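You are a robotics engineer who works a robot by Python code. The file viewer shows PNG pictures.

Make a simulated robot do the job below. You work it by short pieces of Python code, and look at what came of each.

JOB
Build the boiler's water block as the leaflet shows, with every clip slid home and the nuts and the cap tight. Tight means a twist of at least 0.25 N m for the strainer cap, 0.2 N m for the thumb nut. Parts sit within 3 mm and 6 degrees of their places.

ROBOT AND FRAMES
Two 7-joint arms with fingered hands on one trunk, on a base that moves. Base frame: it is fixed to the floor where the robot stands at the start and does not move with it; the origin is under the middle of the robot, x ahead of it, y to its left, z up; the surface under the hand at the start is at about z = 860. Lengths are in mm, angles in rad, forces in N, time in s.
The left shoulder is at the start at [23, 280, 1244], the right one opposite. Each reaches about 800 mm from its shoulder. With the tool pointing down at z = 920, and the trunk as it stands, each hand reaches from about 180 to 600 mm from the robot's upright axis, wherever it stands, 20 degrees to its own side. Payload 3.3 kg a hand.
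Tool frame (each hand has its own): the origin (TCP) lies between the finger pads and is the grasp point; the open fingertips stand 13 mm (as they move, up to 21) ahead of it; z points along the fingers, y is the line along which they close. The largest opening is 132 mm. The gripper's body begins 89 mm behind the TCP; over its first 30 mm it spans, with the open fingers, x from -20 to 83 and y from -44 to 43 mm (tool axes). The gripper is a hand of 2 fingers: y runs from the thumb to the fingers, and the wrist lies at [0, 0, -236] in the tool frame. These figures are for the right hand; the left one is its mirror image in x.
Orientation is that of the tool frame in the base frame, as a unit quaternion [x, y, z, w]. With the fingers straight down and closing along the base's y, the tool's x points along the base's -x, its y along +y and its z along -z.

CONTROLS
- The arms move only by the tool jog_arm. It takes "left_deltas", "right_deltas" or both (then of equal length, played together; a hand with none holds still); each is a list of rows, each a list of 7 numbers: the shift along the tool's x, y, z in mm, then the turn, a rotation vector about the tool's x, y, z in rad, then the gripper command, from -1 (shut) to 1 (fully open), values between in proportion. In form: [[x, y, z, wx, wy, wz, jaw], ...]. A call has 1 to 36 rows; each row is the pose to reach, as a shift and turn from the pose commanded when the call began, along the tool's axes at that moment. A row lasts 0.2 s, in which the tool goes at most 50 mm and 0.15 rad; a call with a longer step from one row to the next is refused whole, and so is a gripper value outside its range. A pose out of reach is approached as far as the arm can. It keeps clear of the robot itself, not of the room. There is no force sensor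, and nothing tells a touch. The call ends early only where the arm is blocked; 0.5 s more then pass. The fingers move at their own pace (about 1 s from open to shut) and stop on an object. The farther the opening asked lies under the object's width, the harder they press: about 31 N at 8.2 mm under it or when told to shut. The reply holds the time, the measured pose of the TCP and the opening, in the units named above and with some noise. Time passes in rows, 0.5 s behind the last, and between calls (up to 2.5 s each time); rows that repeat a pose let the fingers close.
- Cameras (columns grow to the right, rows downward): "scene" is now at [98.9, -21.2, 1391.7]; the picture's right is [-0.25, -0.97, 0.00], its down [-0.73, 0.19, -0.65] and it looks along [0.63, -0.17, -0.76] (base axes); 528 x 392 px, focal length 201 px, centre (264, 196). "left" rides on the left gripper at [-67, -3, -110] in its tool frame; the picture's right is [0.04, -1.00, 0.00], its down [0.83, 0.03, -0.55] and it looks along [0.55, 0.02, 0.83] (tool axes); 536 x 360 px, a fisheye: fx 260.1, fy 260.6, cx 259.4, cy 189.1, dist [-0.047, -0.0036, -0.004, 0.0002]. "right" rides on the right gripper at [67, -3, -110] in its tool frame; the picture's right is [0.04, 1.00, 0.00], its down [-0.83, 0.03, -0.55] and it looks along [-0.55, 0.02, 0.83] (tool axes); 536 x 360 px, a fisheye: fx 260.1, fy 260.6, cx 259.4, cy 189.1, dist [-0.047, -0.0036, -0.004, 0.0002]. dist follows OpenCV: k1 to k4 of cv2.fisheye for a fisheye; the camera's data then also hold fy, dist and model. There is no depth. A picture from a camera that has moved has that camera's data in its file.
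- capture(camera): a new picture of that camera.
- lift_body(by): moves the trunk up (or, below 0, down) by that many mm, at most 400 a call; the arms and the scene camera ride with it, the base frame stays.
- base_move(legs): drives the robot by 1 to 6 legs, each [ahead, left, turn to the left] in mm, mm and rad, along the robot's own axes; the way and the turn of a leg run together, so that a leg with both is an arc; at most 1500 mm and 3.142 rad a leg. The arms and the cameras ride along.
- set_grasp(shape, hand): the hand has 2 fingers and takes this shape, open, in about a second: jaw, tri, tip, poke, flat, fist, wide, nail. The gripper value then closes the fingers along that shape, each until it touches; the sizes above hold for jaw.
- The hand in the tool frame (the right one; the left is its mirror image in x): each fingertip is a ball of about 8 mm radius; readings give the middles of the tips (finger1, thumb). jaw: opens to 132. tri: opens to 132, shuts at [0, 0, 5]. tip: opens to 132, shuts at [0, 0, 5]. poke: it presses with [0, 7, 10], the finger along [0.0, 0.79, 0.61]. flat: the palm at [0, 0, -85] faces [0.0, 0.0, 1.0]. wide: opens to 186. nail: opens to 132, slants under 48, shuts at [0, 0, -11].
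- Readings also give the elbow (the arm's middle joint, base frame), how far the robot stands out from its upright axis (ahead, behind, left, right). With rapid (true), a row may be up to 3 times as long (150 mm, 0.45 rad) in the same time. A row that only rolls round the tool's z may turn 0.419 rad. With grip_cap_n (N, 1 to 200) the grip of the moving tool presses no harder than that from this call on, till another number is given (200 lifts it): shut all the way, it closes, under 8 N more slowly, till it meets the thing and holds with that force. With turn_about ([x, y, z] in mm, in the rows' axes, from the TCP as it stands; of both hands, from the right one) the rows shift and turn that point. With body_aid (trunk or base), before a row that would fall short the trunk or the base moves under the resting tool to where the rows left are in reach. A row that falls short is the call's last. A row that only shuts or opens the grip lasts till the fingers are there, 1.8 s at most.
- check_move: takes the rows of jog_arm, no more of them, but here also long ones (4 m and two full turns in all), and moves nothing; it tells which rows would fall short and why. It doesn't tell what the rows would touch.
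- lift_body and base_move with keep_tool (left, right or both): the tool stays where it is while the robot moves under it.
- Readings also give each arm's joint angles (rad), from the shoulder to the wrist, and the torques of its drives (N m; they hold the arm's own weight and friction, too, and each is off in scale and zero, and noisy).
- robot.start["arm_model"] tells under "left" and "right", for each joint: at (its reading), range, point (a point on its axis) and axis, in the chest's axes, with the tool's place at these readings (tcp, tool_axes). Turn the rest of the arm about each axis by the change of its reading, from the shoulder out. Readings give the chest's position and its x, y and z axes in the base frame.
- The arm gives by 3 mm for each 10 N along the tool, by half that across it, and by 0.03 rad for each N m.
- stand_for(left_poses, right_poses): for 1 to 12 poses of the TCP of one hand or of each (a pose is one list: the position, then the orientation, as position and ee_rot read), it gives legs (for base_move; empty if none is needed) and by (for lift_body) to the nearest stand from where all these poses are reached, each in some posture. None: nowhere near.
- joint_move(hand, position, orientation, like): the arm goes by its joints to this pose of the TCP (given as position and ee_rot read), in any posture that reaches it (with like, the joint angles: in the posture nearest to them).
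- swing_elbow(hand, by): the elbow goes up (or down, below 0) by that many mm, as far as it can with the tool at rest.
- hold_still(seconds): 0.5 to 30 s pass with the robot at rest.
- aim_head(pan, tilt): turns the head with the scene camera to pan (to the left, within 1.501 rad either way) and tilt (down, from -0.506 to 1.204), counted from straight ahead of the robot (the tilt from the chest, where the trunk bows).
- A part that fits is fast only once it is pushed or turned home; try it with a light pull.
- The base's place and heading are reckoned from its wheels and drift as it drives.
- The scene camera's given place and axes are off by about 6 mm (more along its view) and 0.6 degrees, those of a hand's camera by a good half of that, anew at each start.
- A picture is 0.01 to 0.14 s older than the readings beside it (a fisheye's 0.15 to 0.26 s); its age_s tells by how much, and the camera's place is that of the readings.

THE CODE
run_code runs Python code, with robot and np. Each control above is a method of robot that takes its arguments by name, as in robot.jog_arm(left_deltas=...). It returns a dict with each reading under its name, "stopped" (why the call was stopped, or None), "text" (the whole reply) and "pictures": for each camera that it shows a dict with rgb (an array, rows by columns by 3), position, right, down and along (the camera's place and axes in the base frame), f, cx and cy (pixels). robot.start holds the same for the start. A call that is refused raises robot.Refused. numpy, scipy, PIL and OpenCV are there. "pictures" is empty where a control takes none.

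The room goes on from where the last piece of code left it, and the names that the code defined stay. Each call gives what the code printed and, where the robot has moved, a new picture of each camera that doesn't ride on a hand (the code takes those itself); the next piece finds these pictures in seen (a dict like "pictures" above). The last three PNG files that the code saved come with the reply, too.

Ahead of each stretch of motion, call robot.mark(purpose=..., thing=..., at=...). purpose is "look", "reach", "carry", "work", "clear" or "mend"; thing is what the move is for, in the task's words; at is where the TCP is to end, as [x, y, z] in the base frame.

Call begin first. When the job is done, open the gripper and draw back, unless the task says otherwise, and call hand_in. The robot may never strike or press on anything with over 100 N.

Request:
begin()

```text
The code runs in /workdir/runs/start0.
t: 0.0
left_position: [384.3, 140.1, 1195.7]
left_ee_rot: [0.0, 1.0, -0.001, 0.0]
left_width: 131.9
left_shape: jaw
left_fingertips: [[-0.5, 73.8, 5.1], [0.0, -74.7, 5.6]]
left_joint angles: [2.491, 0.084, -2.03, 1.381, -1.463, 0.942, -2.012]
left_joint torques: [11.55, 2.12, 3.93, -2.32, -0.08, -0.09, 0.07]
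left_elbow: [215.0, 278.0, 1464.7]
right_position: [415.0, -226.2, 1158.9]
right_ee_rot: [0.0, 1.0, 0.0, -0.001]
right_width: 132.0
right_shape: jaw
right_fingertips: [[0.0, 74.2, 4.8], [-0.2, -74.0, 5.3]]
right_joint angles: [2.4, 0.293, -2.101, 1.442, -1.461, 0.791, 0.979]
right_joint torques: [12.04, 0.88, 3.73, -2.45, -0.02, -0.04, 0.03]
right_elbow: [231.1, -342.9, 1442.5]
trunk travel left (down, up): [-525.0, 236.0]
robot x, y, heading: [1.2, 1.1, -0.003]
stands out: [476.0, 280.0, 348.0, 415.0]
chest position: [7.9, 0.4, 1243.1]
chest axes: [[0.9998, 0.0, -0.0184], [0.0, 1.0, 0.0005], [0.0184, -0.0005, 0.9998]]
head pan, tilt: [-0.255, 0.855]
at 0 s; pictures: scene
```

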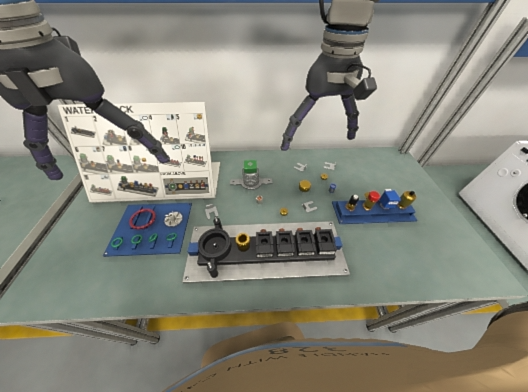

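```python
import numpy as np, cv2
from PIL import Image
print(robot.start.keys())
for k,v in robot.start.items():
    if k not in('pictures','text'): print(k, v)
def save(rgb,name,s=1):
    im=Image.fromarray(rgb)
    if s!=1: im=im.resize((int(im.width*s),int(im.height*s)),Image.LANCZOS)
    im.save(name)
P={}
for c in ['scene','left','right']:
    r=robot.capture(camera=c)
    P[c]=r['pictures'][c]
    print(c,{k:v for k,v in P[c].items() if k!='rgb'})
    save(P[c]['rgb'],c+'.png',3 if c=='scene' else 2.5)
```

```text
dict_keys(['stopped', 'text', 't', 'left_position', 'left_ee_rot', 'left_width', 'left_shape', 'left_fingertips', 'left_joint angles', 'left_joint torques', 'left_elbow', 'right_position', 'right_ee_rot', 'right_width', 'right_shape', 'right_fingertips', 'right_joint angles', 'right_joint torques', 'right_elbow', 'trunk travel left (down, up)', 'robot x, y, heading', 'stands out', 'chest position', 'chest axes', 'head pan, tilt', 'pictures', 'arm_model'])
stopped None
t 0.0
left_position [384.3, 140.1, 1195.7]
left_ee_rot [0.0, 1.0, -0.001, 0.0]
left_width 131.9
left_shape jaw
left_fingertips [[-0.5, 73.8, 5.1], [0.0, -74.7, 5.6]]
left_joint angles [2.491, 0.084, -2.03, 1.381, -1.463, 0.942, -2.012]
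left_joint torques [11.55, 2.12, 3.93, -2.32, -0.08, -0.09, 0.07]
left_elbow [215.0, 278.0, 1464.7]
right_position [415.0, -226.2, 1158.9]
right_ee_rot [0.0, 1.0, 0.0, -0.001]
right_width 132.0
right_shape jaw
right_fingertips [[0.0, 74.2, 4.8], [-0.2, -74.0, 5.3]]
right_joint angles [2.4, 0.293, -2.101, 1.442, -1.461, 0.791, 0.979]
right_joint torques [12.04, 0.88, 3.73, -2.45, -0.02, -0.04, 0.03]
right_elbow [231.1, -342.9, 1442.5]
trunk travel left (down, up) [-525.0, 236.0]
robot x, y, heading [1.2, 1.1, -0.003]
stands out [476.0, 280.0, 348.0, 415.0]
chest position [7.9, 0.4, 1243.1]
chest axes [[0.9998, 0.0, -0.0184], [0.0, 1.0, 0.0005], [0.0184, -0.0005, 0.9998]]
head pan, tilt [-0.255, 0.855]
arm_model {'left': {'at': [2.49128, 0.08308, -2.02982, 1.38021, -1.46224, 0.94248, -2.01202], 'range': [[-1.15192, 2.96706], [-0.40143, 2.56563], [-2.56563, 2.56563], [0.03491, 2.51327], [-1.46608, 1.46608], [-2.00713, 2.00713], [-3.00197, 3.00197]], 'point': [[15.3, 214.7, 0.8], [15.3, 280.8, 0.8], [67.8, 288.1, 70.3], [201.4, 279.7, 226.5], [316.0, 116.3, 239.3], [368.6, 140.7, 198.8], [369.8, 140.7, 143.8]], 'axis': [[0.0, -1.0, 0.0005], [-0.7982, 0.0003, 0.6024], [-0.6004, -0.0833, -0.7954], [0.6934, 0.4414, -0.5696], [-0.514, -0.2511, -0.8202], [-0.4269, 0.9042, -0.0093], [-0.0215, 0.0002, 0.9998]], 'slides': [False, False, False, False, False, False, False], 'tcp': [373.7, 140.7, -37.5], 'tool_axes': [[-0.9998, 0.0001, -0.0215], [0.0001, 1.0, -0.0001], [0.0215, -0.0002, -0.9998]]}, 'right': {'at': [2.40053, 0.29269, -2.10155, 1.44217, -1.46154, 0.79063, 0.97948], 'range': [[-1.15192, 2.96706], [-0.40143, 2.56563], [-2.56563, 2.56563], [0.03491, 2.51327], [-1.46608, 1.46608], [-2.00713, 2.00713], [-3.00197, 3.00197]], 'point': [[15.3, -213.6, 1.0], [15.3, -279.7, 1.0],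 [71.5, -304.8, 63.0], [218.1, -340.2, 203.1], [357.0, -196.5, 210.8], [399.8, -224.6, 161.9], [401.0, -224.6, 106.9]], 'axis': [[0.0, -1.0, 0.0005], [0.7403, -0.0003, -0.6723], [0.6437, -0.2882, 0.7089], [-0.5402, 0.485, 0.6877], [0.5688, -0.3917, 0.7232], [0.5575, 0.8301, 0.0111], [0.021, -0.0008, -0.9998]], 'slides': [False, False, False, False, False, False, False], 'tcp': [404.8, -224.7, -74.4], 'tool_axes': [[-0.9998, 0.0002, -0.021], [0.0002, 1.0, -0.0008], [0.021, -0.0008, -0.9998]]}}
scene {'position': array([  98.9,  -21.2, 1391.7]), 'right': array([-2.525e-01, -9.676e-01,  5.000e-04]), 'down': array([-0.7331,  0.1909, -0.6527]), 'along': array([ 0.6315, -0.1652, -0.7576]), 'f': 200.6, 'cx': 264.0, 'cy': 196.0, 'age_s': 0.088}
left {'position': array([ 452.1,  137. , 1305.7]), 'right': array([-4.030e-02, -9.992e-01, -2.000e-04]), 'down': array([-0.8318,  0.0334,  0.5541]), 'along': array([-0.5537,  0.0225, -0.8325]), 'f': 260.1, 'cx': 259.4, 'cy': 189.1, 'fy': 260.6, 'dist': array([-0.047 , -0.0036, -0.004 ,  0.0002]), 'model': 'fisheye', 'age_s': 0.22}
right {'position': array([ 349.1, -229.2, 1269.6]), 'right': array([-3.990e-02,  9.992e-01, -4.000e-04]), 'down': array([0.8329, 0.0335, 0.5525]), 'along': array([ 0.552 ,  0.0217, -0.8336]), 'f': 260.1, 'cx': 259.4, 'cy': 189.1, 'fy': 260.6, 'dist': array([-0.047 , -0.0036, -0.004 ,  0.0002]), 'model': 'fisheye', 'age_s': 0.224}
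at 0 s; pictures: scene.png, left.png, right.png
```

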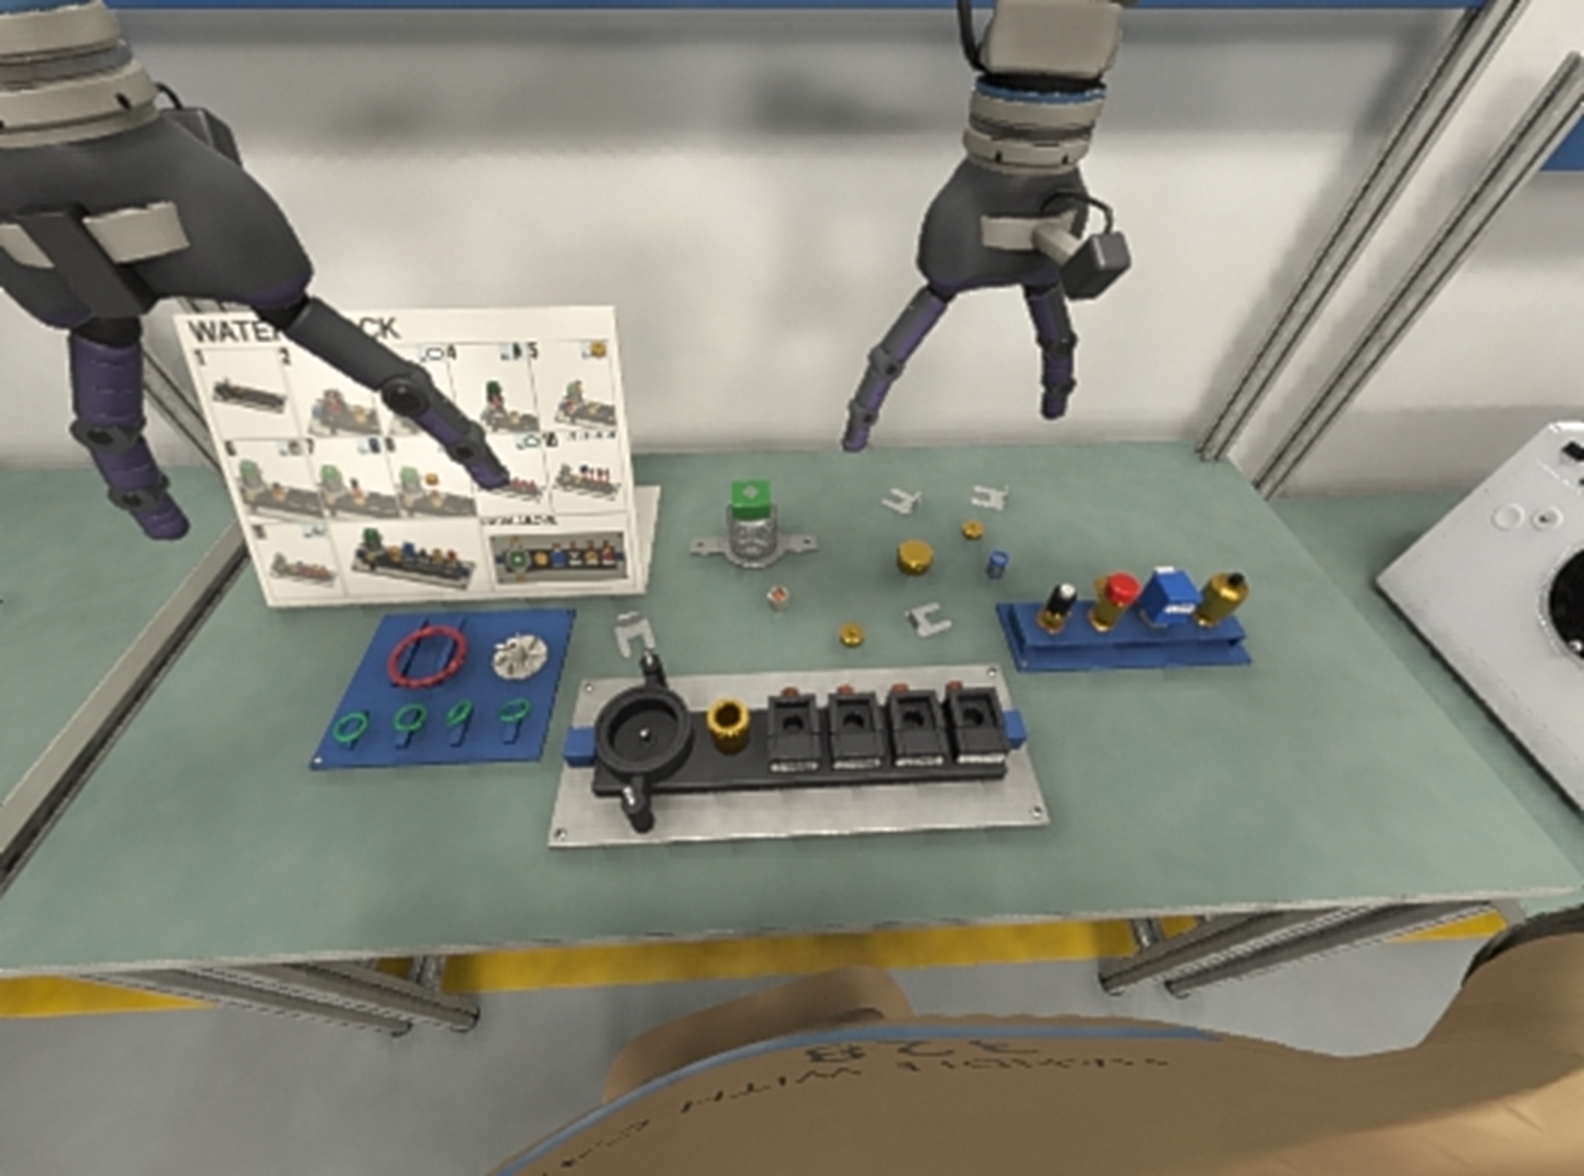

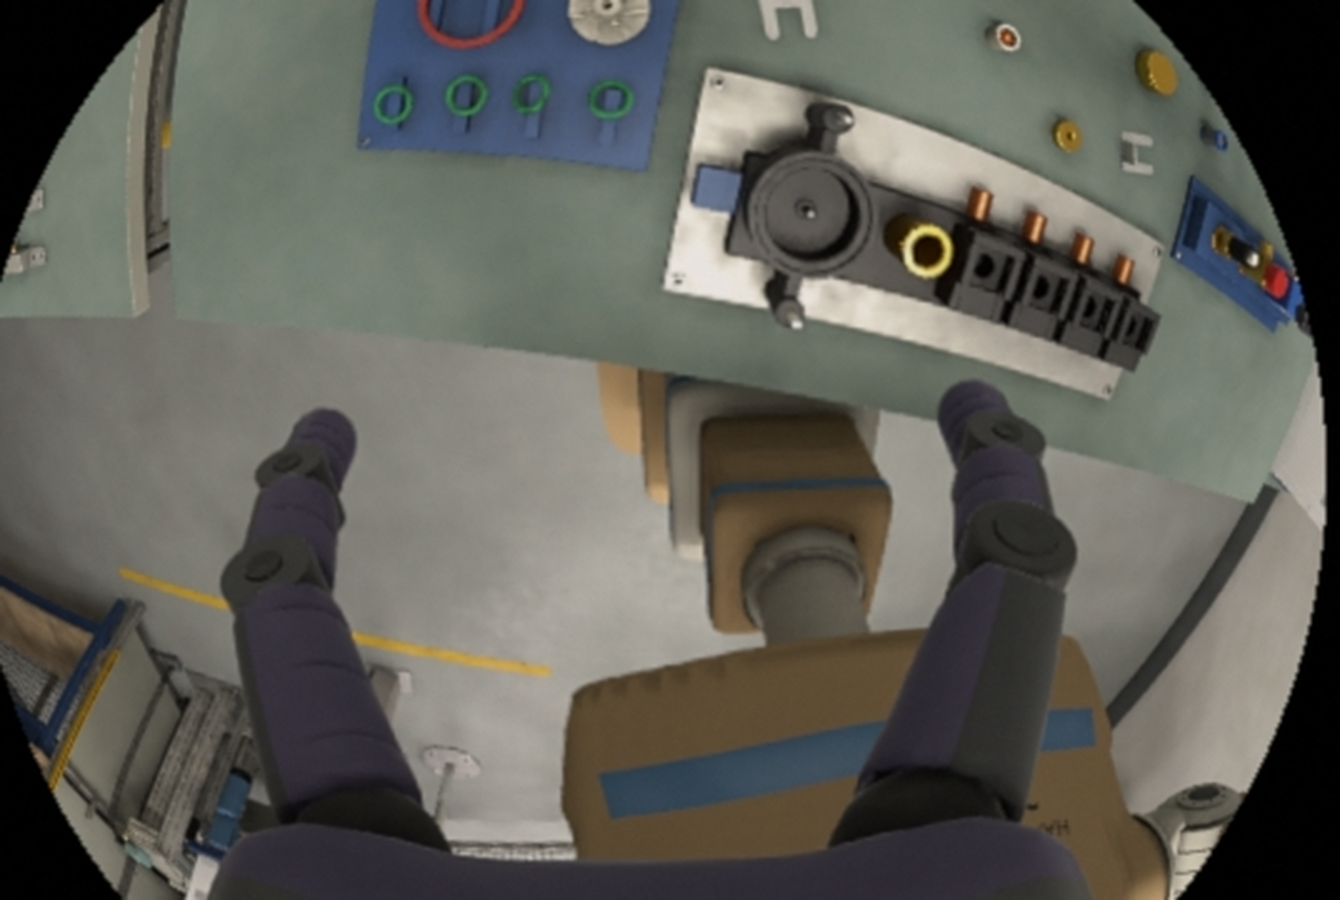

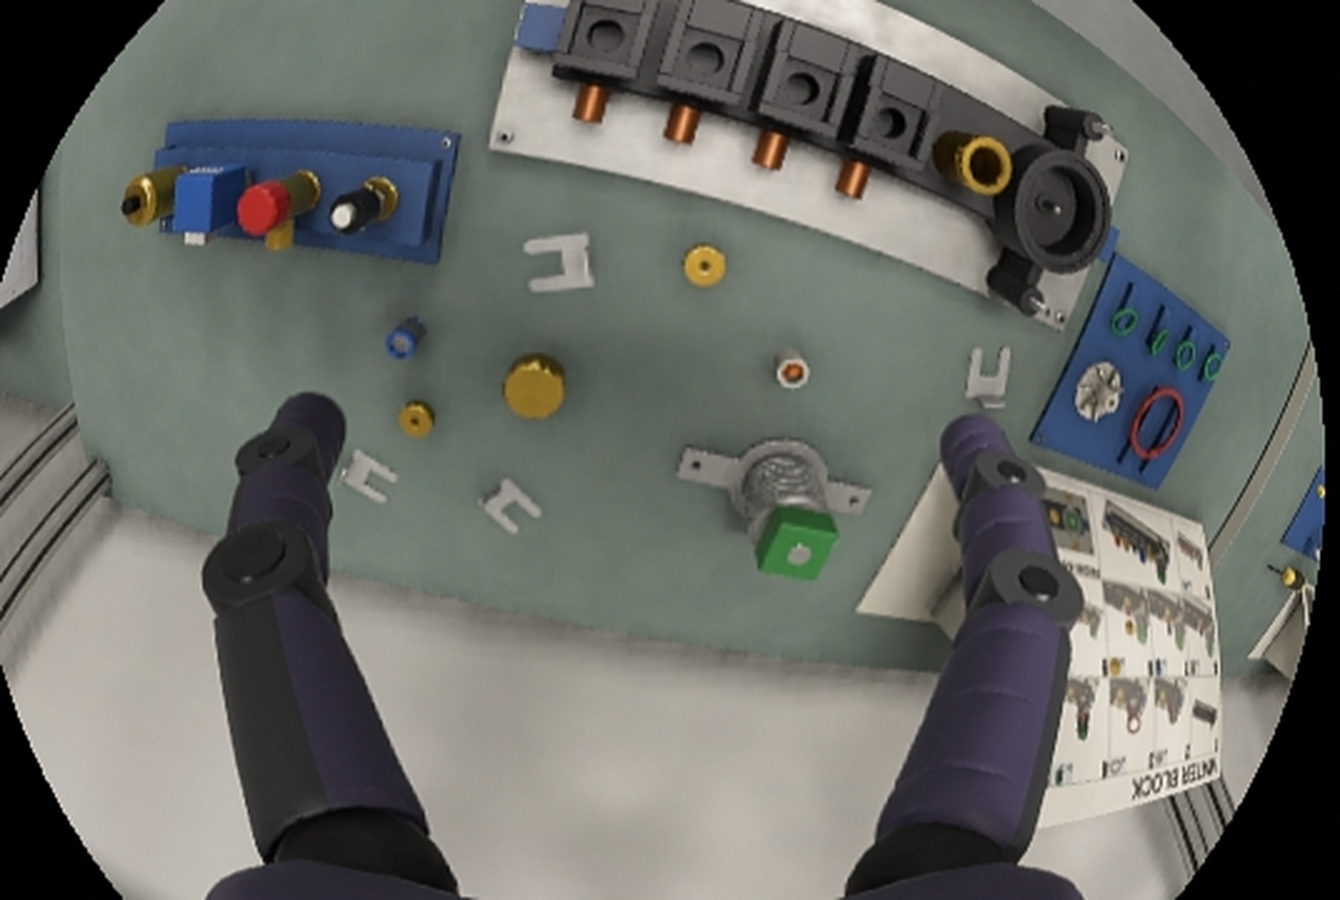

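```python
import numpy as np, cv2
from PIL import Image, ImageDraw
from scipy.spatial.transform import Rotation as Rot, Slerp
np.set_printoptions(precision=3,suppress=True,linewidth=150)
def cap(c,n=4):
    acc=None; pos=[];ax=[]
    for i in range(n):
        p=robot.capture(camera=c)['pictures'][c]
        acc=p['rgb'].astype(float) if acc is None else acc+p['rgb']
        pos.append(p['position']); ax.append([p['right'],p['down'],p['along']])
    p=dict(p); p['rgb']=np.clip(acc/n+.5,0,255).astype(np.uint8); p['position']=np.mean(pos,0)
    a=np.mean(ax,0); u,s,vt=np.linalg.svd(a); a=u@vt
    p['right'],p['down'],p['along']=a
    return p
def camR(p): return np.array([p['right'],p['down'],p['along']]).T
def ray(p,u,v):
    if p.get('model')=='fisheye':
        x=(u-p['cx'])/p['f']; y=(v-p['cy'])/p['fy']; td=np.hypot(x,y); k=p['dist']; t=td
        for i in range(20):
            t=td/(1+k[0]*t**2+k[1]*t**4+k[2]*t**6+k[3]*t**8)
        d=np.array([np.sin(t)*x/max(td,1e-9),np.sin(t)*y/max(td,1e-9),np.cos(t)])
    else:
        d=np.array([(u-p['cx'])/p['f'],(v-p['cy'])/p['f'],1.]); d/=np.linalg.norm(d)
    return camR(p)@d
def proj(p,X):
    X=np.asarray(X,float); c=(X-p['position'])@camR(p)
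    if p.get('model')=='fisheye':
        r=np.hypot(c[...,0],c[...,1]); t=np.arctan2(r,c[...,2]); k=p['dist']
        td=t*(1+k[0]*t**2+k[1]*t**4+k[2]*t**6+k[3]*t**8); td=np.where(t>1.5,10,td); s=td/np.maximum(r,1e-9)
        return np.stack([p['cx']+p['f']*c[...,0]*s,p['cy']+p['fy']*c[...,1]*s],-1)
    return np.stack([p['cx']+p['f']*c[...,0]/c[...,2],p['cy']+p['f']*c[...,1]/c[...,2]],-1)
def hit(p,u,v,z):
    d=ray(p,u,v); return p['position']+d*(z-p['position'][2])/d[2]
def tri(obs):
    A=np.zeros((3,3));b=np.zeros(3)
    for p,u,v in obs:
        d=ray(p,u,v);M=np.eye(3)-np.outer(d,d);A+=M;b+=M@p['position']
    X=np.linalg.solve(A,b)
    return X,[float(np.linalg.norm(np.cross(X-p['position'],ray(p,u,v)))) for p,u,v in obs]
def plane(p,O,U,V,w,h,res):
    uu,vv=np.meshgrid((np.arange(int(w*res))+.5)/res,(np.arange(int(h*res))+.5)/res)
    X=np.asarray(O)+uu[...,None]*np.asarray(U)+vv[...,None]*np.asarray(V)
    m=proj(p,X).astype(np.float32)
    return cv2.remap(p['rgb'],m[...,0],m[...,1],cv2.INTER_CUBIC)
def ortho(p,x0,x1,y0,y1,z,res=3,grid=20,name=None):
    im=plane(p,[x1,y1,z],[0,-1,0],[-1,0,0],y1-y0,x1-x0,res)
    im=Image.fromarray(im); d=ImageDraw.Draw(im,'RGBA')
    if grid:
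        for x in np.arange(np.ceil(x0/grid)*grid,x1,grid):
            r=(x1-x)*res; d.line([(0,r),(im.width,r)],fill=(255,255,0,60)); d.text((2,r),'%d'%x,fill=(255,255,0,255))
        for y in np.arange(np.ceil(y0/grid)*grid,y1,grid):
            c=(y1-y)*res; d.line([(c,0),(c,im.height)],fill=(255,255,0,60)); d.text((c+1,2),'%d'%y,fill=(255,255,0,255))
    if name: im.save(name)
    return im
def crop(p,u0,v0,u1,v1,s=6,name=None,grid=10,gam=1.0):
    a=p['rgb'][v0:v1,u0:u1]
    if gam!=1: a=(255*(a/255.)**gam).astype(np.uint8)
    im=Image.fromarray(a).resize(((u1-u0)*s,(v1-v0)*s),Image.BICUBIC); d=ImageDraw.Draw(im,'RGBA')
    if grid:
        for u in range(-(-u0//grid)*grid,u1,grid):
            c=(u-u0+.5)*s; d.line([(c,0),(c,8)],fill=(255,255,0,255)); d.text((c+1,8),str(u),fill=(255,255,0,255))
        for v in range(-(-v0//grid)*grid,v1,grid):
            c=(v-v0+.5)*s; d.line([(0,c),(8,c)],fill=(255,255,0,255)); d.text((9,c-4),str(v),fill=(255,255,0,255))
    if name: im.save(name)
    return im
S0=cap('scene',8);L0=cap('left',8);R0=cap('right',8)
crop(S0,50,95,225,210,8,'a.png')
ortho(S0,200,720,-420,420,860,1.8,50,'b.png')
ortho(R0,200,720,-420,420,860,1.8,50,'c.png')
print(hit(S0,89,202,860),hit(S0,212,196,860))
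```

```text
[666.328 446.956 860.   ] [587.946  38.891 860.   ]
at 0 s; pictures: a.png, b.png, c.png
```

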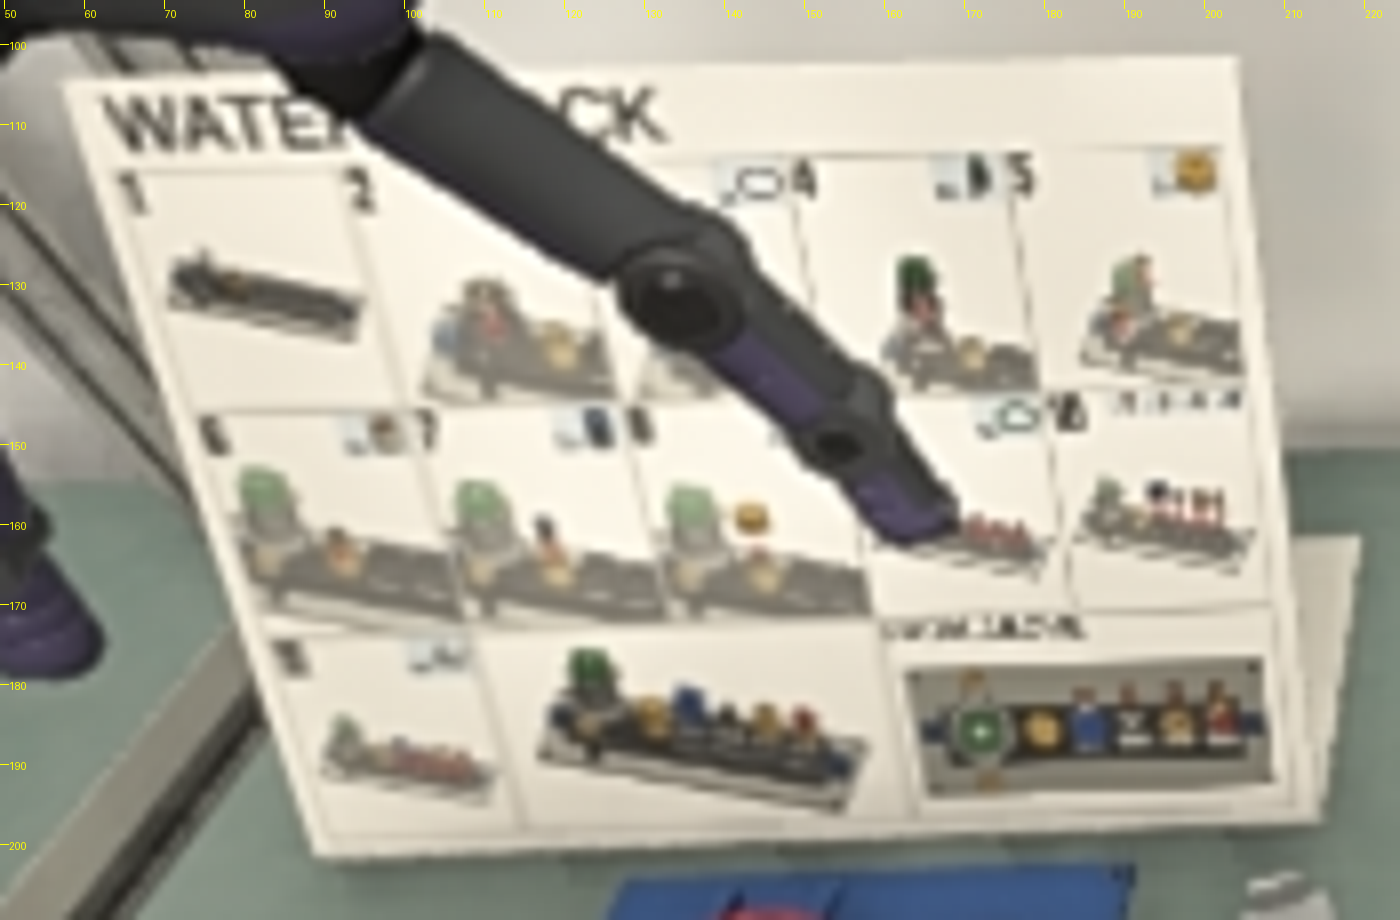

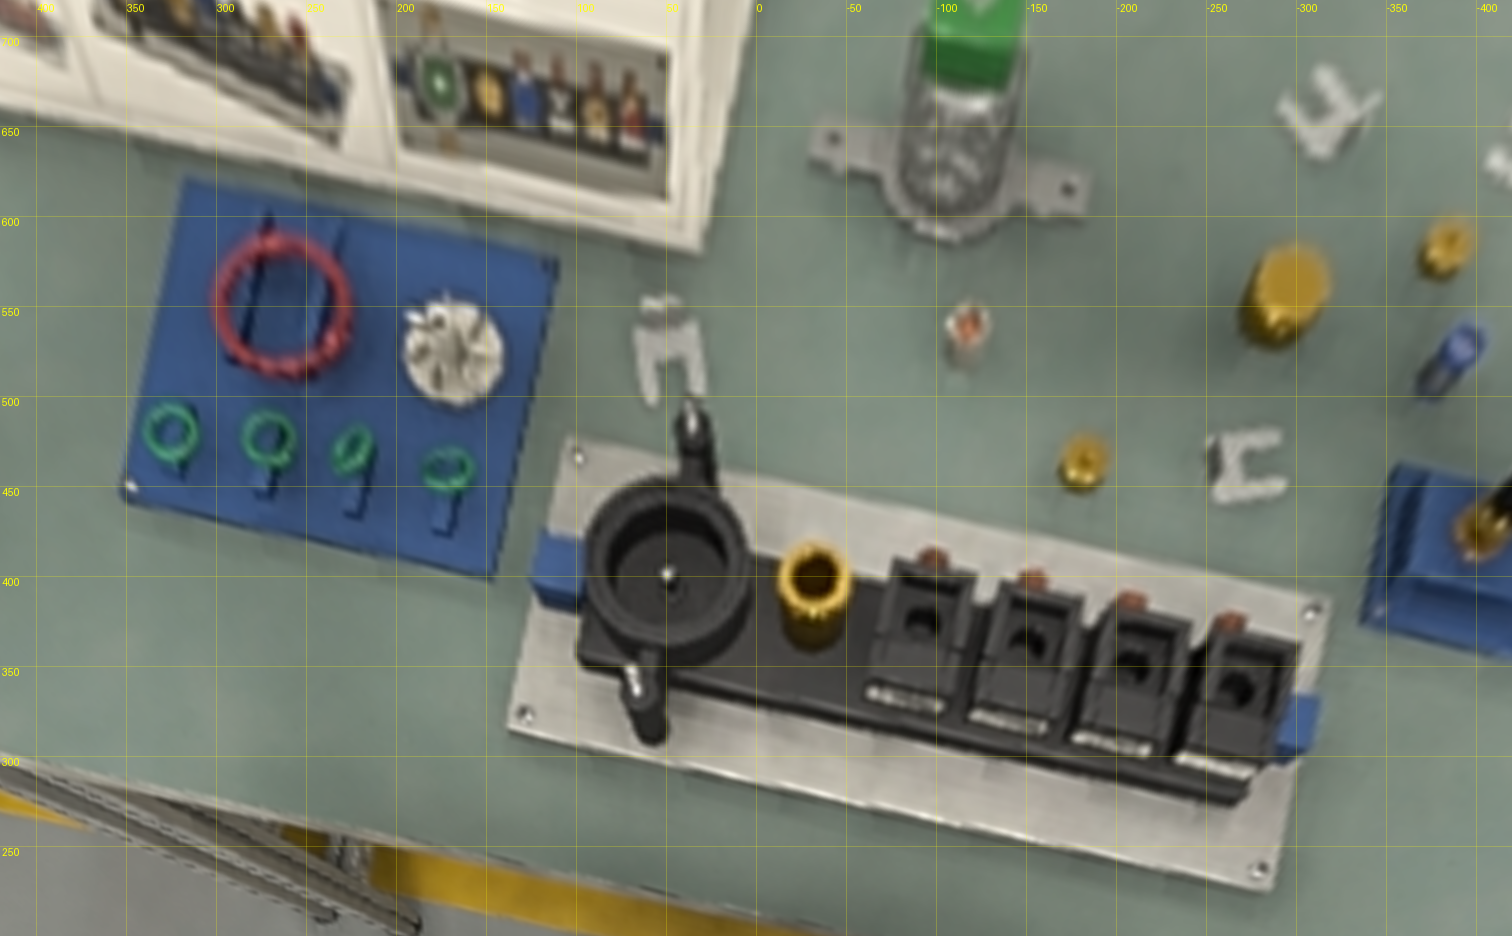

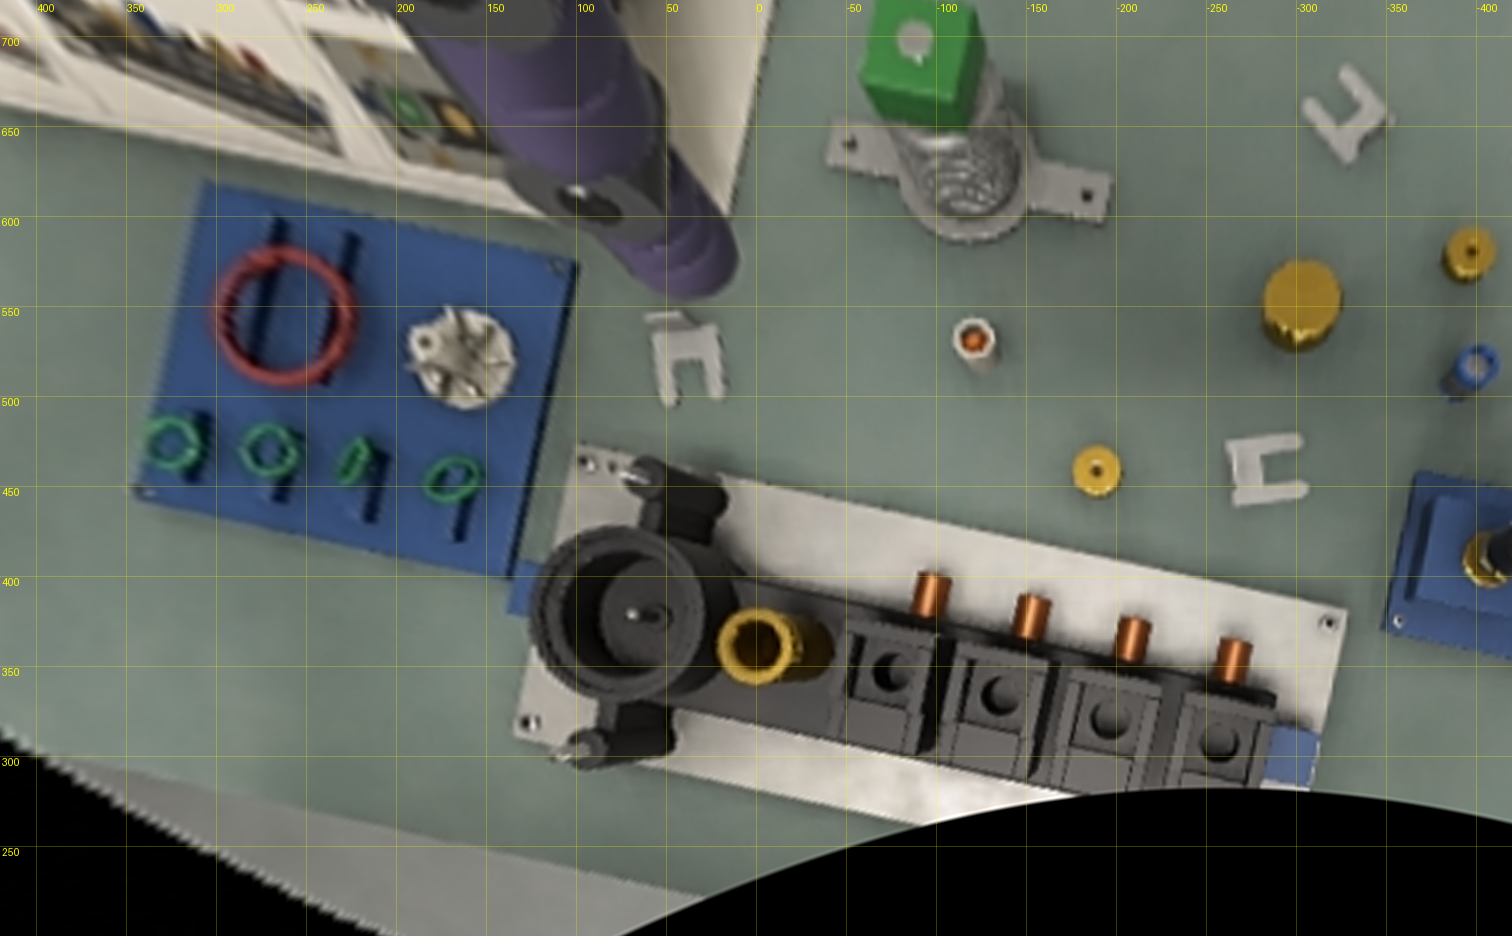

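```python
AM=robot.start['arm_model']
last=dict(robot.start)
def fk(h,q):
    m=AM[h];R=np.eye(3);t=np.zeros(3);ax=[];pt=[]
    for i in range(7):
        a=np.array(m['axis'][i]);a=a/np.linalg.norm(a);p=np.array(m['point'][i])
        ax.append(R@a);pt.append(R@p+t)
        Ri=Rot.from_rotvec(a*(q[i]-m['at'][i])).as_matrix()
        t=R@(p-Ri@p)+t;R=R@Ri
    return R@np.array(m['tcp'])+t,R@np.array(m['tool_axes']).T,np.array(ax),np.array(pt)
def chest(st=None):
    st=st or last
    return np.array(st['chest position']),np.array(st['chest axes']).T
from scipy.optimize import least_squares
def ik(h,p,R,q0=None,ch=None,margin=0.02):
    cp,cR=ch or chest()
    pc=cR.T@(np.array(p)-cp);Rc=cR.T@R
    rg=np.array(AM[h]['range']);q0=np.array(q0 if q0 is not None else last[h+'_joint angles'])
    q0=np.clip(q0,rg[:,0]+margin+1e-4,rg[:,1]-margin-1e-4)
    def f(q):
        a,b,_,_=fk(h,q)
        return np.r_[a-pc,200*Rot.from_matrix(b@Rc.T).as_rotvec(),0.3*(q-q0)]
    s=least_squares(f,q0,bounds=(rg[:,0]+margin,rg[:,1]-margin))
    return s.x,np.linalg.norm(s.fun[:6])
def Rdown(yaw_deg=0):
    return Rot.from_euler('z',yaw_deg,degrees=True).as_matrix()@np.diag([-1.,1,-1])
def quat(R): return Rot.from_matrix(R).as_quat().tolist()
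for h in ['left','right']:
    a,b,ax,pt=fk(h,last[h+'_joint angles']);cp,cR=chest();print(cR@a+cp,last[h+'_position'])
    print(fk(h,[0,0,0,0,0,0,0])[0],fk(h,[0,0,0,0,0,0,0])[3],fk(h,[0,0,0,0,0,0,0])[2])
for name,p in dict(motor=[620,-120,950],clip=[655,-330,865],clip2=[620,-440,865],rack=[370,-560,950],pump=[370,45,900],sock=[310,-250,900]).items():
    r=robot.stand_for(right_poses=[p+quat(Rdown(0))]);print(name,r['text'] if r else None)
```

```text
[ 380.798  141.604 1198.649] [384.3, 140.1, 1195.7]
[  18.314  280.408 -795.456] [[  15.3    214.7      0.8  ]
 [  15.32   280.8      0.741]
 [  15.617  280.768  -86.665]
 [  44.754  280.691 -290.304]
 [  17.111  280.536 -488.376]
 [  17.426  280.517 -559.102]
 [  17.609  280.49  -614.115]] [[ 0.    -1.     0.   ]
 [ 1.     0.     0.004]
 [-0.004  0.001  1.   ]
 [-0.    -1.     0.001]
 [ 1.    -0.     0.004]
 [-0.    -1.     0.001]
 [-0.004  0.     1.   ]]
[ 411.246 -223.99  1161.068] [415.0, -226.2, 1158.9]
[  18.38  -280.022 -795.339] [[  15.3   -213.6      1.   ]
 [  15.278 -279.7      1.057]
 [  15.677 -279.664  -86.306]
 [  44.746 -279.756 -290.089]
 [  17.195 -279.817 -488.188]
 [  17.471 -279.849 -558.987]
 [  17.663 -279.938 -614.   ]] [[ 0.    -1.     0.   ]
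 [-1.     0.    -0.004]
 [ 0.004 -0.001 -1.   ]
 [ 0.    -1.     0.001]
 [-1.    -0.    -0.004]
 [ 0.    -1.     0.001]
 [ 0.004 -0.001 -1.   ]]
motor legs: [[150.0, 75.0, 0.0]]
by: -100.0
clip legs: [[150.0, 75.0, 0.0], [0.0, 0.0, 0.262]]
by: -100.0
clip2 legs: [[150.0, 75.0, 0.0], [0.0, 0.0, 0.262]]
by: -100.0
rack legs: []
by: 0.0
pump legs: [[0.0, 75.0, 0.0]]
by: 0.0
sock legs: []
by: 0.0
at 0 s; pictures: scene
```

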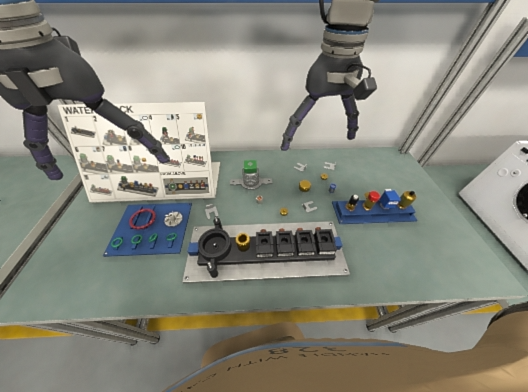

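```python
for uv in [(0,324),(264,311),(520,296)]: print('edge',hit(S0,*uv,860))
for uv in [(135,343),(157,341),(369,329),(392,330)]: print('leg',hit(S0,*uv,0))
crop(S0,60,280,528,392,3,'a.png',grid=20)
crop(L0,200,120,480,360,5,'b.png',grid=20)
for uv in [(70,128),(240,145),(350,164),(500,200)]: print('edge L',hit(L0,*uv,860))
ortho(S0,100,900,-800,500,860,1.2,50,'c.png')
```

```text
edge [323.371 535.52  860.   ]
edge [198.119 -47.379 860.   ]
edge [  71.297 -662.219  860.   ]
leg [387.779 650.835   0.   ]
leg [366.256 532.169   0.   ]
leg [ 114.406 -658.607    0.   ]
leg [  76.34  -785.181    0.   ]
edge L [337.683 568.692 860.   ]
edge L [256.036 181.347 860.   ]
edge L [209.348 -37.244 860.   ]
edge L [  77.569 -675.692  860.   ]
at 0 s; pictures: a.png, b.png, c.png
```

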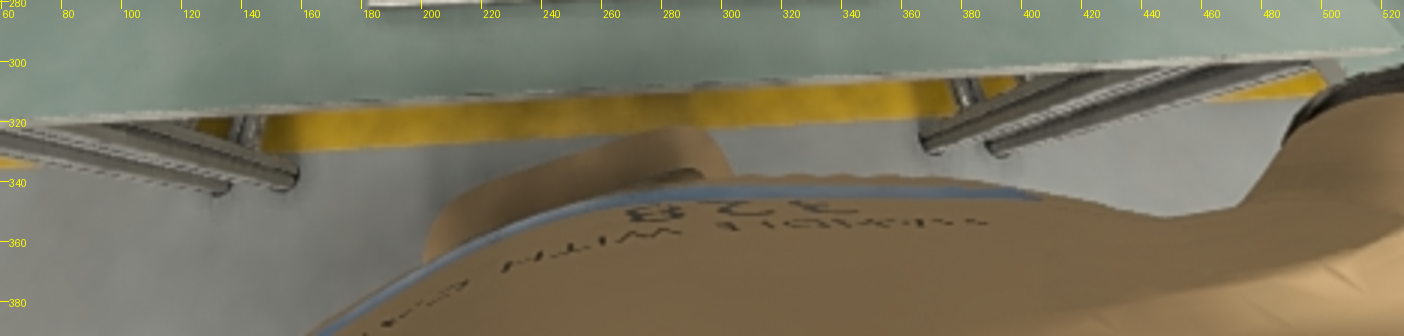

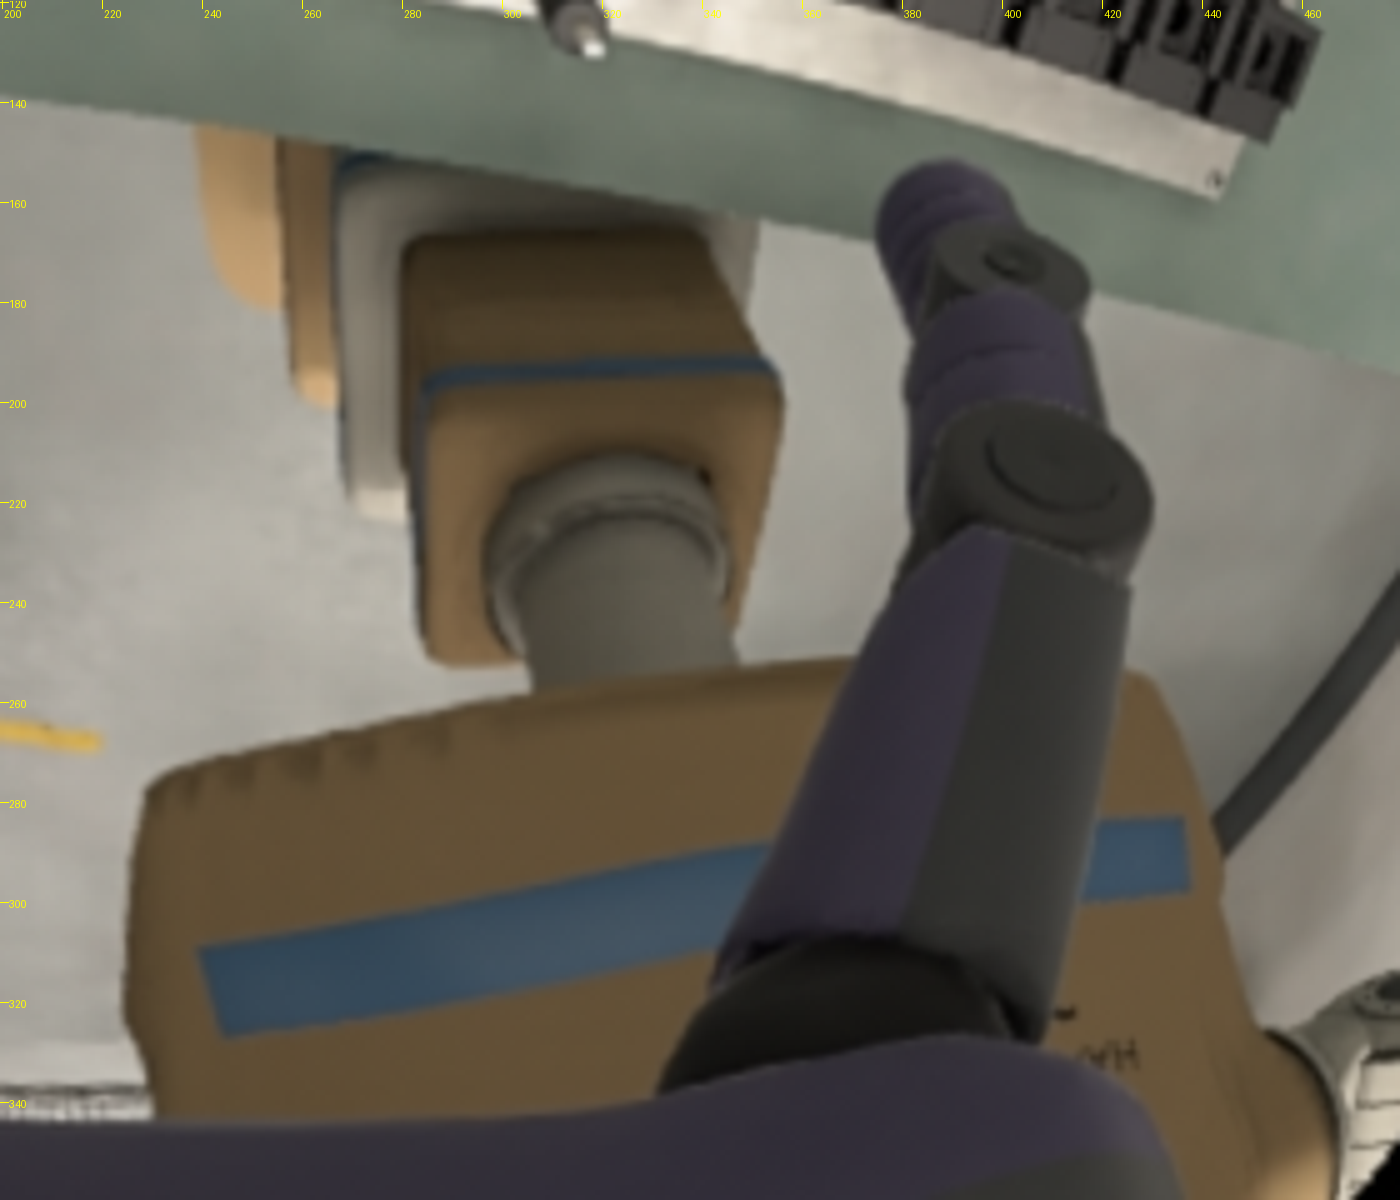

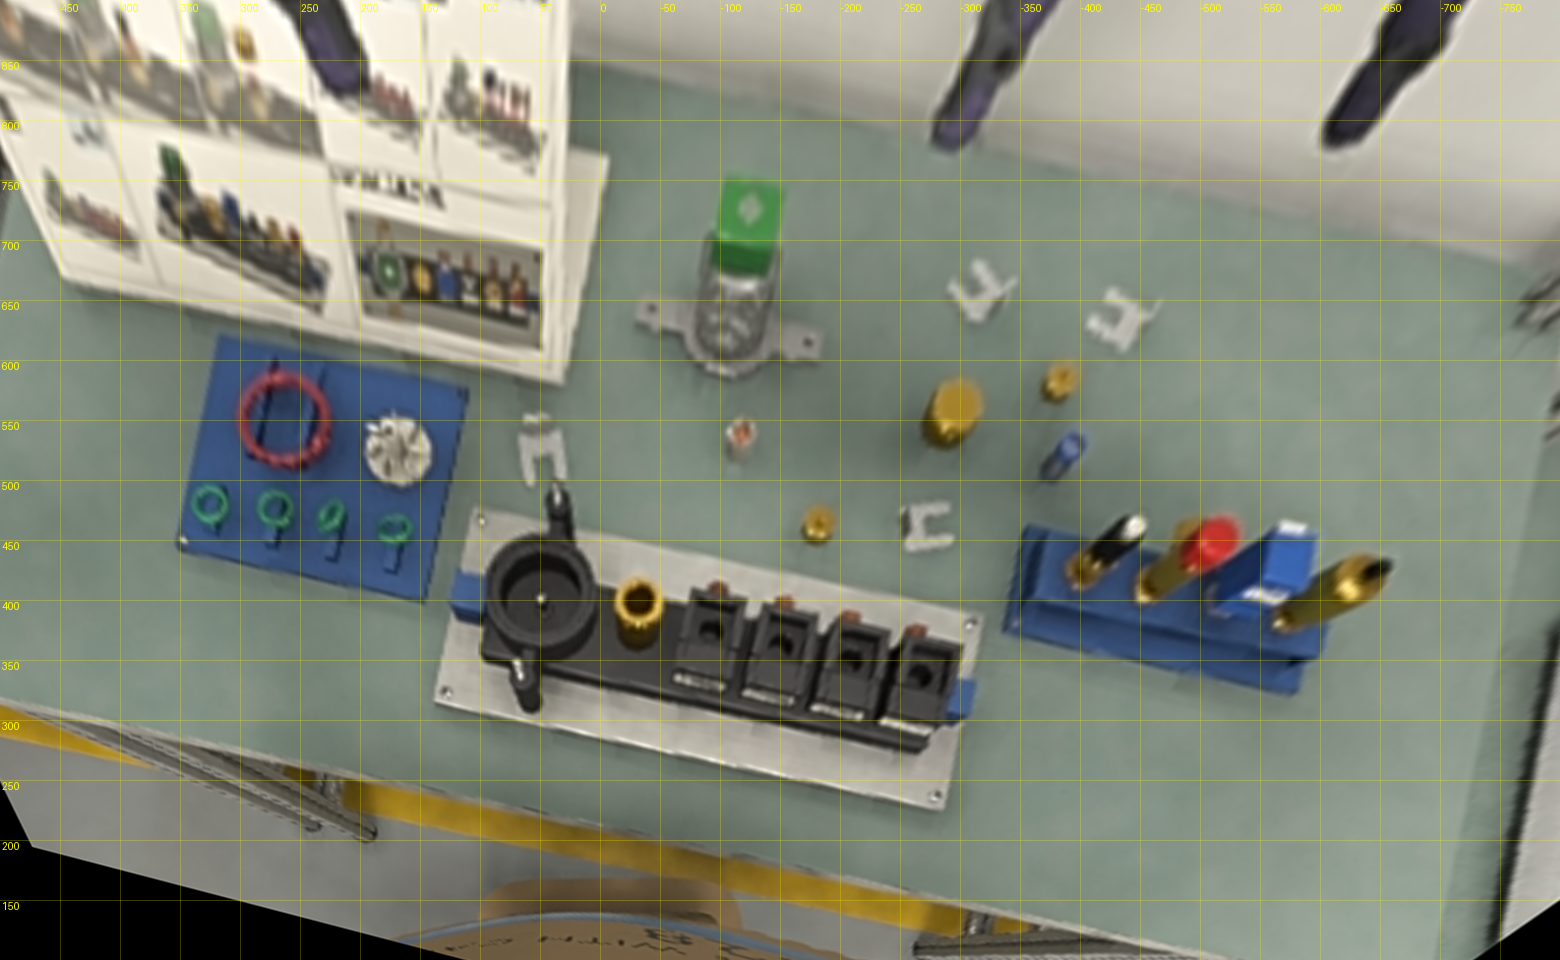

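```python
def upd(r):
    global last
    for k,v in r.items():
        if k not in('pictures',): last[k]=v
    return r
def meas(h,n=5):
    ps=[];qs=[];w=[]
    for i in range(n):
        r=robot.capture(camera=h);upd(r)
        ps.append(r[h+'_position']);qs.append(r[h+'_ee_rot']);w.append(r[h+'_width'])
    return np.mean(ps,0),Rot.from_quat(qs).mean().as_matrix(),np.mean(w)
r=robot.capture(camera='left');print(r.keys());print(r['text'])
```

```text
dict_keys(['stopped', 'text', 'taken', 'pictures'])
taken
at 0 s; pictures: none, as the robot has not moved
```

```python
for i in range(4):
    p=robot.capture(camera='left')['pictures']['left'];print(p['position'],p['along'],p['right'])
def pose(h,st=None):
    st=st or last
    return np.array(st[h+'_position'],float),Rot.from_quat(st[h+'_ee_rot']).as_matrix()
for h,P_ in (('left',L0),('right',R0)):
    p,R=pose(h);print(h,R.T@(P_['position']-p),'\n',(R.T@camR(P_)).T)
CMD={h:list(pose(h))+[1.0] for h in('left','right')}
def rows_from(h,poses):
    p0,R0_,_=CMD[h]
    return [list(map(float,np.r_[R0_.T@(p-p0),Rot.from_matrix(R0_.T@R).as_rotvec(),np.clip(j,-1,1)])) for p,R,j in poses]
def path(h,wps,v=40,w=0.13,blend=True,start=None,minrows=1):
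    """wps: list of (p,R,jaw) ; None keeps. smooth, eased."""
    cur=start or CMD[h];pts=[cur]
    for wp in wps:
        wp=list(wp)+[None]*(3-len(wp));pr=pts[-1]
        pts.append([np.array(wp[0],float) if wp[0] is not None else pr[0],wp[1] if wp[1] is not None else pr[1],wp[2] if wp[2] is not None else pr[2]])
    L=[]
    for a,b in zip(pts[:-1],pts[1:]):
        rv=Rot.from_matrix(a[1].T@b[1]).as_rotvec()
        L.append(max(np.linalg.norm(b[0]-a[0])/v,np.linalg.norm(rv)/w,1e-3))
    T=np.r_[0,np.cumsum(L)];tot=T[-1]
    ramp=min(2.0,tot);n=max(int(np.ceil(tot+ramp)),minrows)
    tt=np.linspace(0,tot+ramp,n+1)[1:]
    def s(t):
        if t<ramp: return t*t/(2*ramp)
        if t>tot: return tot-(tot+ramp-t)**2/(2*ramp)
        return t-ramp/2
    sl=Slerp(T,Rot.from_matrix([q[1] for q in pts]));PP=np.array([q[0] for q in pts]);J=[q[2] for q in pts]
    out=[]
    for t in tt:
        x=min(max(s(t),0),tot)
        out.append([np.array([np.interp(x,T,PP[:,i]) for i in range(3)]),sl(x).as_matrix(),float(np.interp(x,T,J))])
    return out
def brief(r,hs=('left','right')):
    s='t=%.1f stopped=%s'%(r['t'],r['stopped'])
    for h in hs:
        p,R=pose(h);e=Rot.from_matrix(R@CMD[h][1].T).as_rotvec()
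        s+='\n %s p=%s err=%s rot_err=%s w=%.1f q=%s'%(h,p,np.round(p-CMD[h][0],1),np.round(e,3),last[h+'_width'],np.round(last[h+'_joint angles'],2))
    print(s)
def play(quiet=False,check=False,left=None,right=None,**kw):
    seq={h:s for h,s in(('left',left),('right',right)) if s}
    n=max(len(s) for s in seq.values())
    seq={h:s+[s[-1]]*(n-len(s)) for h,s in seq.items()}
    if check:
        k=max(1,int(np.ceil(n/36)))
        r=robot.check_move(**{h+'_deltas':rows_from(h,s[::-1][::k][::-1]) for h,s in seq.items()});print(r['text']);return r
    for i in range(0,n,36):
        r=robot.jog_arm(**{h+'_deltas':rows_from(h,s[i:i+36]) for h,s in seq.items()},**kw);upd(r)
        for h,s in seq.items(): CMD[h]=list(s[i:i+36][-1])
        if r['stopped']:
            print('STOPPED',r['text']);brief(r,seq.keys())
            for h in seq: CMD[h]=list(pose(h))+[CMD[h][2]]
            raise RuntimeError('stopped')
    if not quiet: brief(r,seq.keys())
    return r
def Rz(d): return Rot.from_euler('z',d,degrees=True).as_matrix()
def Ry(d): return Rot.from_euler('y',d,degrees=True).as_matrix()
def Rx(d): return Rot.from_euler('x',d,degrees=True).as_matrix()
Rl=Rz(-11)@Ry(-85)@Rdown(0)
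camp=np.array([420,280,1120]);pl=camp-Rl@np.array([-67,-3,-110]);print(pl,Rl)
print(ik('left',pl,Rl))
play(left=path('left',[(pl,Rl)]),check=True)
```

```text
[ 452.1  137.  1305.7] [-0.554  0.022 -0.833] [-0.04  -0.999 -0.   ]
[ 452.1  137.  1305.7] [-0.554  0.022 -0.833] [-0.04  -0.999 -0.   ]
[ 452.1  137.  1305.7] [-0.554  0.022 -0.833] [-0.04  -0.999 -0.   ]
[ 452.1  137.  1305.7] [-0.554  0.022 -0.833] [-0.04  -0.999 -0.   ]
left [ -67.8     -3.32  -109.994] 
 [[ 0.04  -0.999  0.002]
 [ 0.832  0.032 -0.554]
 [ 0.554  0.024  0.832]]
right [  66.121   -3.    -110.568] 
 [[ 0.04   0.999  0.   ]
 [-0.832  0.033 -0.554]
 [-0.554  0.022  0.832]]
[ 522.408  263.15  1043.668] [[-0.086  0.191  0.978]
 [ 0.017  0.982 -0.19 ]
 [-0.996  0.    -0.087]]
(array([ 1.749,  0.342, -2.546,  2.074, -1.446, -1.822, -0.822]), np.float64(14.070715220605603))
left hand would fall short: row 11, 12, 13, 14 (row 11: the arm can't take that pose from this posture; short by 6.0 mm and 0.035 rad; another posture of the arm reaches the last pose; with body_aid the robot looks for a place from which the rows are in reach)
left fingertips at the last pose, as now bent (base frame): [[541.0, 335.0, 1046.0], [512.0, 189.0, 1045.0]]
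at 0 s; pictures: scene
```

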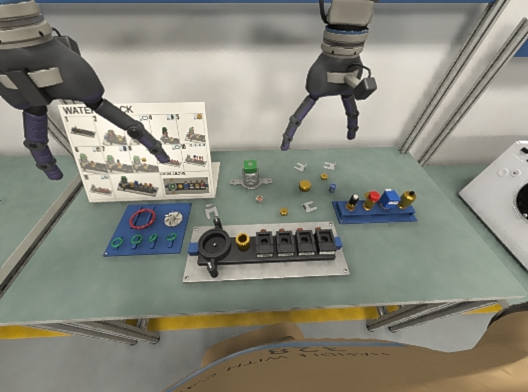

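```python
CAMO={'left':np.array([-67,-3,-110.]),'right':np.array([67,-3,-110.])}
for tilt in (35,45):
  for camp in ([430,275,1080],[450,270,1060]):
    Rl=Rz(-11)@Ry(-tilt)@Rdown(180)
    pl=np.array(camp)-Rl@CAMO['left'];print(tilt,camp,pl)
    q=np.array(last['left_joint angles']);q[6]+=np.pi
    print(ik('left',pl,Rl,q))
p0,R0_,_=CMD['left']
Rl=Rz(-11)@Ry(-40)@Rdown(180);pl=np.array([430,275,1080])-Rl@CAMO['left']
for yaw in (90,-90):
    mid=((p0+pl)/2,Ry(-20)@Rdown(yaw))
    print(ik('left',*mid))
    play(left=path('left',[mid,(pl,Rl)]),check=True)
print(tri([(S0,57.5,104.5),(R0,491,314)]))
```

```text
35 [430, 275, 1080] [ 545.237  249.544 1028.323]
(array([ 2.097,  0.593, -2.231,  1.773, -0.781, -0.158,  0.955]), np.float64(0.001426510665657055))
35 [450, 270, 1060] [ 565.237  244.544 1008.323]
(array([ 2.03 ,  0.536, -2.254,  1.662, -0.719, -0.147,  0.922]), np.float64(0.0014009612302684907))
45 [430, 275, 1080] [ 552.286  248.174 1049.594]
(array([ 2.108,  0.675, -2.233,  1.902, -0.694, -0.371,  0.939]), np.float64(0.001764052601374647))
45 [450, 270, 1060] [ 572.286  243.174 1029.594]
(array([ 2.045,  0.616, -2.264,  1.798, -0.616, -0.363,  0.903]), np.float64(0.0017675339003004453))
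(array([ 2.234,  0.386, -1.893,  1.713, -1.327,  0.245, -0.258]), np.float64(0.001968877852768404))
every row is in reach
left fingertips at the last pose, as now bent (base frame): [[538.0, 176.0, 1037.0], [566.0, 322.0, 1037.0]]
(array([ 2.638,  0.088, -2.546,  1.889, -0.595,  0.393, -2.982]), np.float64(22.608778990108238))
left hand would fall short: row 13, 14, 15, 16, 17, 18, 19, 20, 21, 22, 23, 24, 25, 26 (row 13: joint 3, 7 at its end (1 is at the shoulder); short by 6.0 mm and 0.07 rad; another posture of the arm reaches the last pose; with body_aid the robot looks for a place from which the rows are in reach)
left fingertips at the last pose, as now bent (base frame): [[538.0, 176.0, 1037.0], [566.0, 322.0, 1037.0]]
(array([ 798.135,  400.287, 1137.236]), [7.706002588919228, 7.70600258891895])
at 0 s; pictures: scene
```

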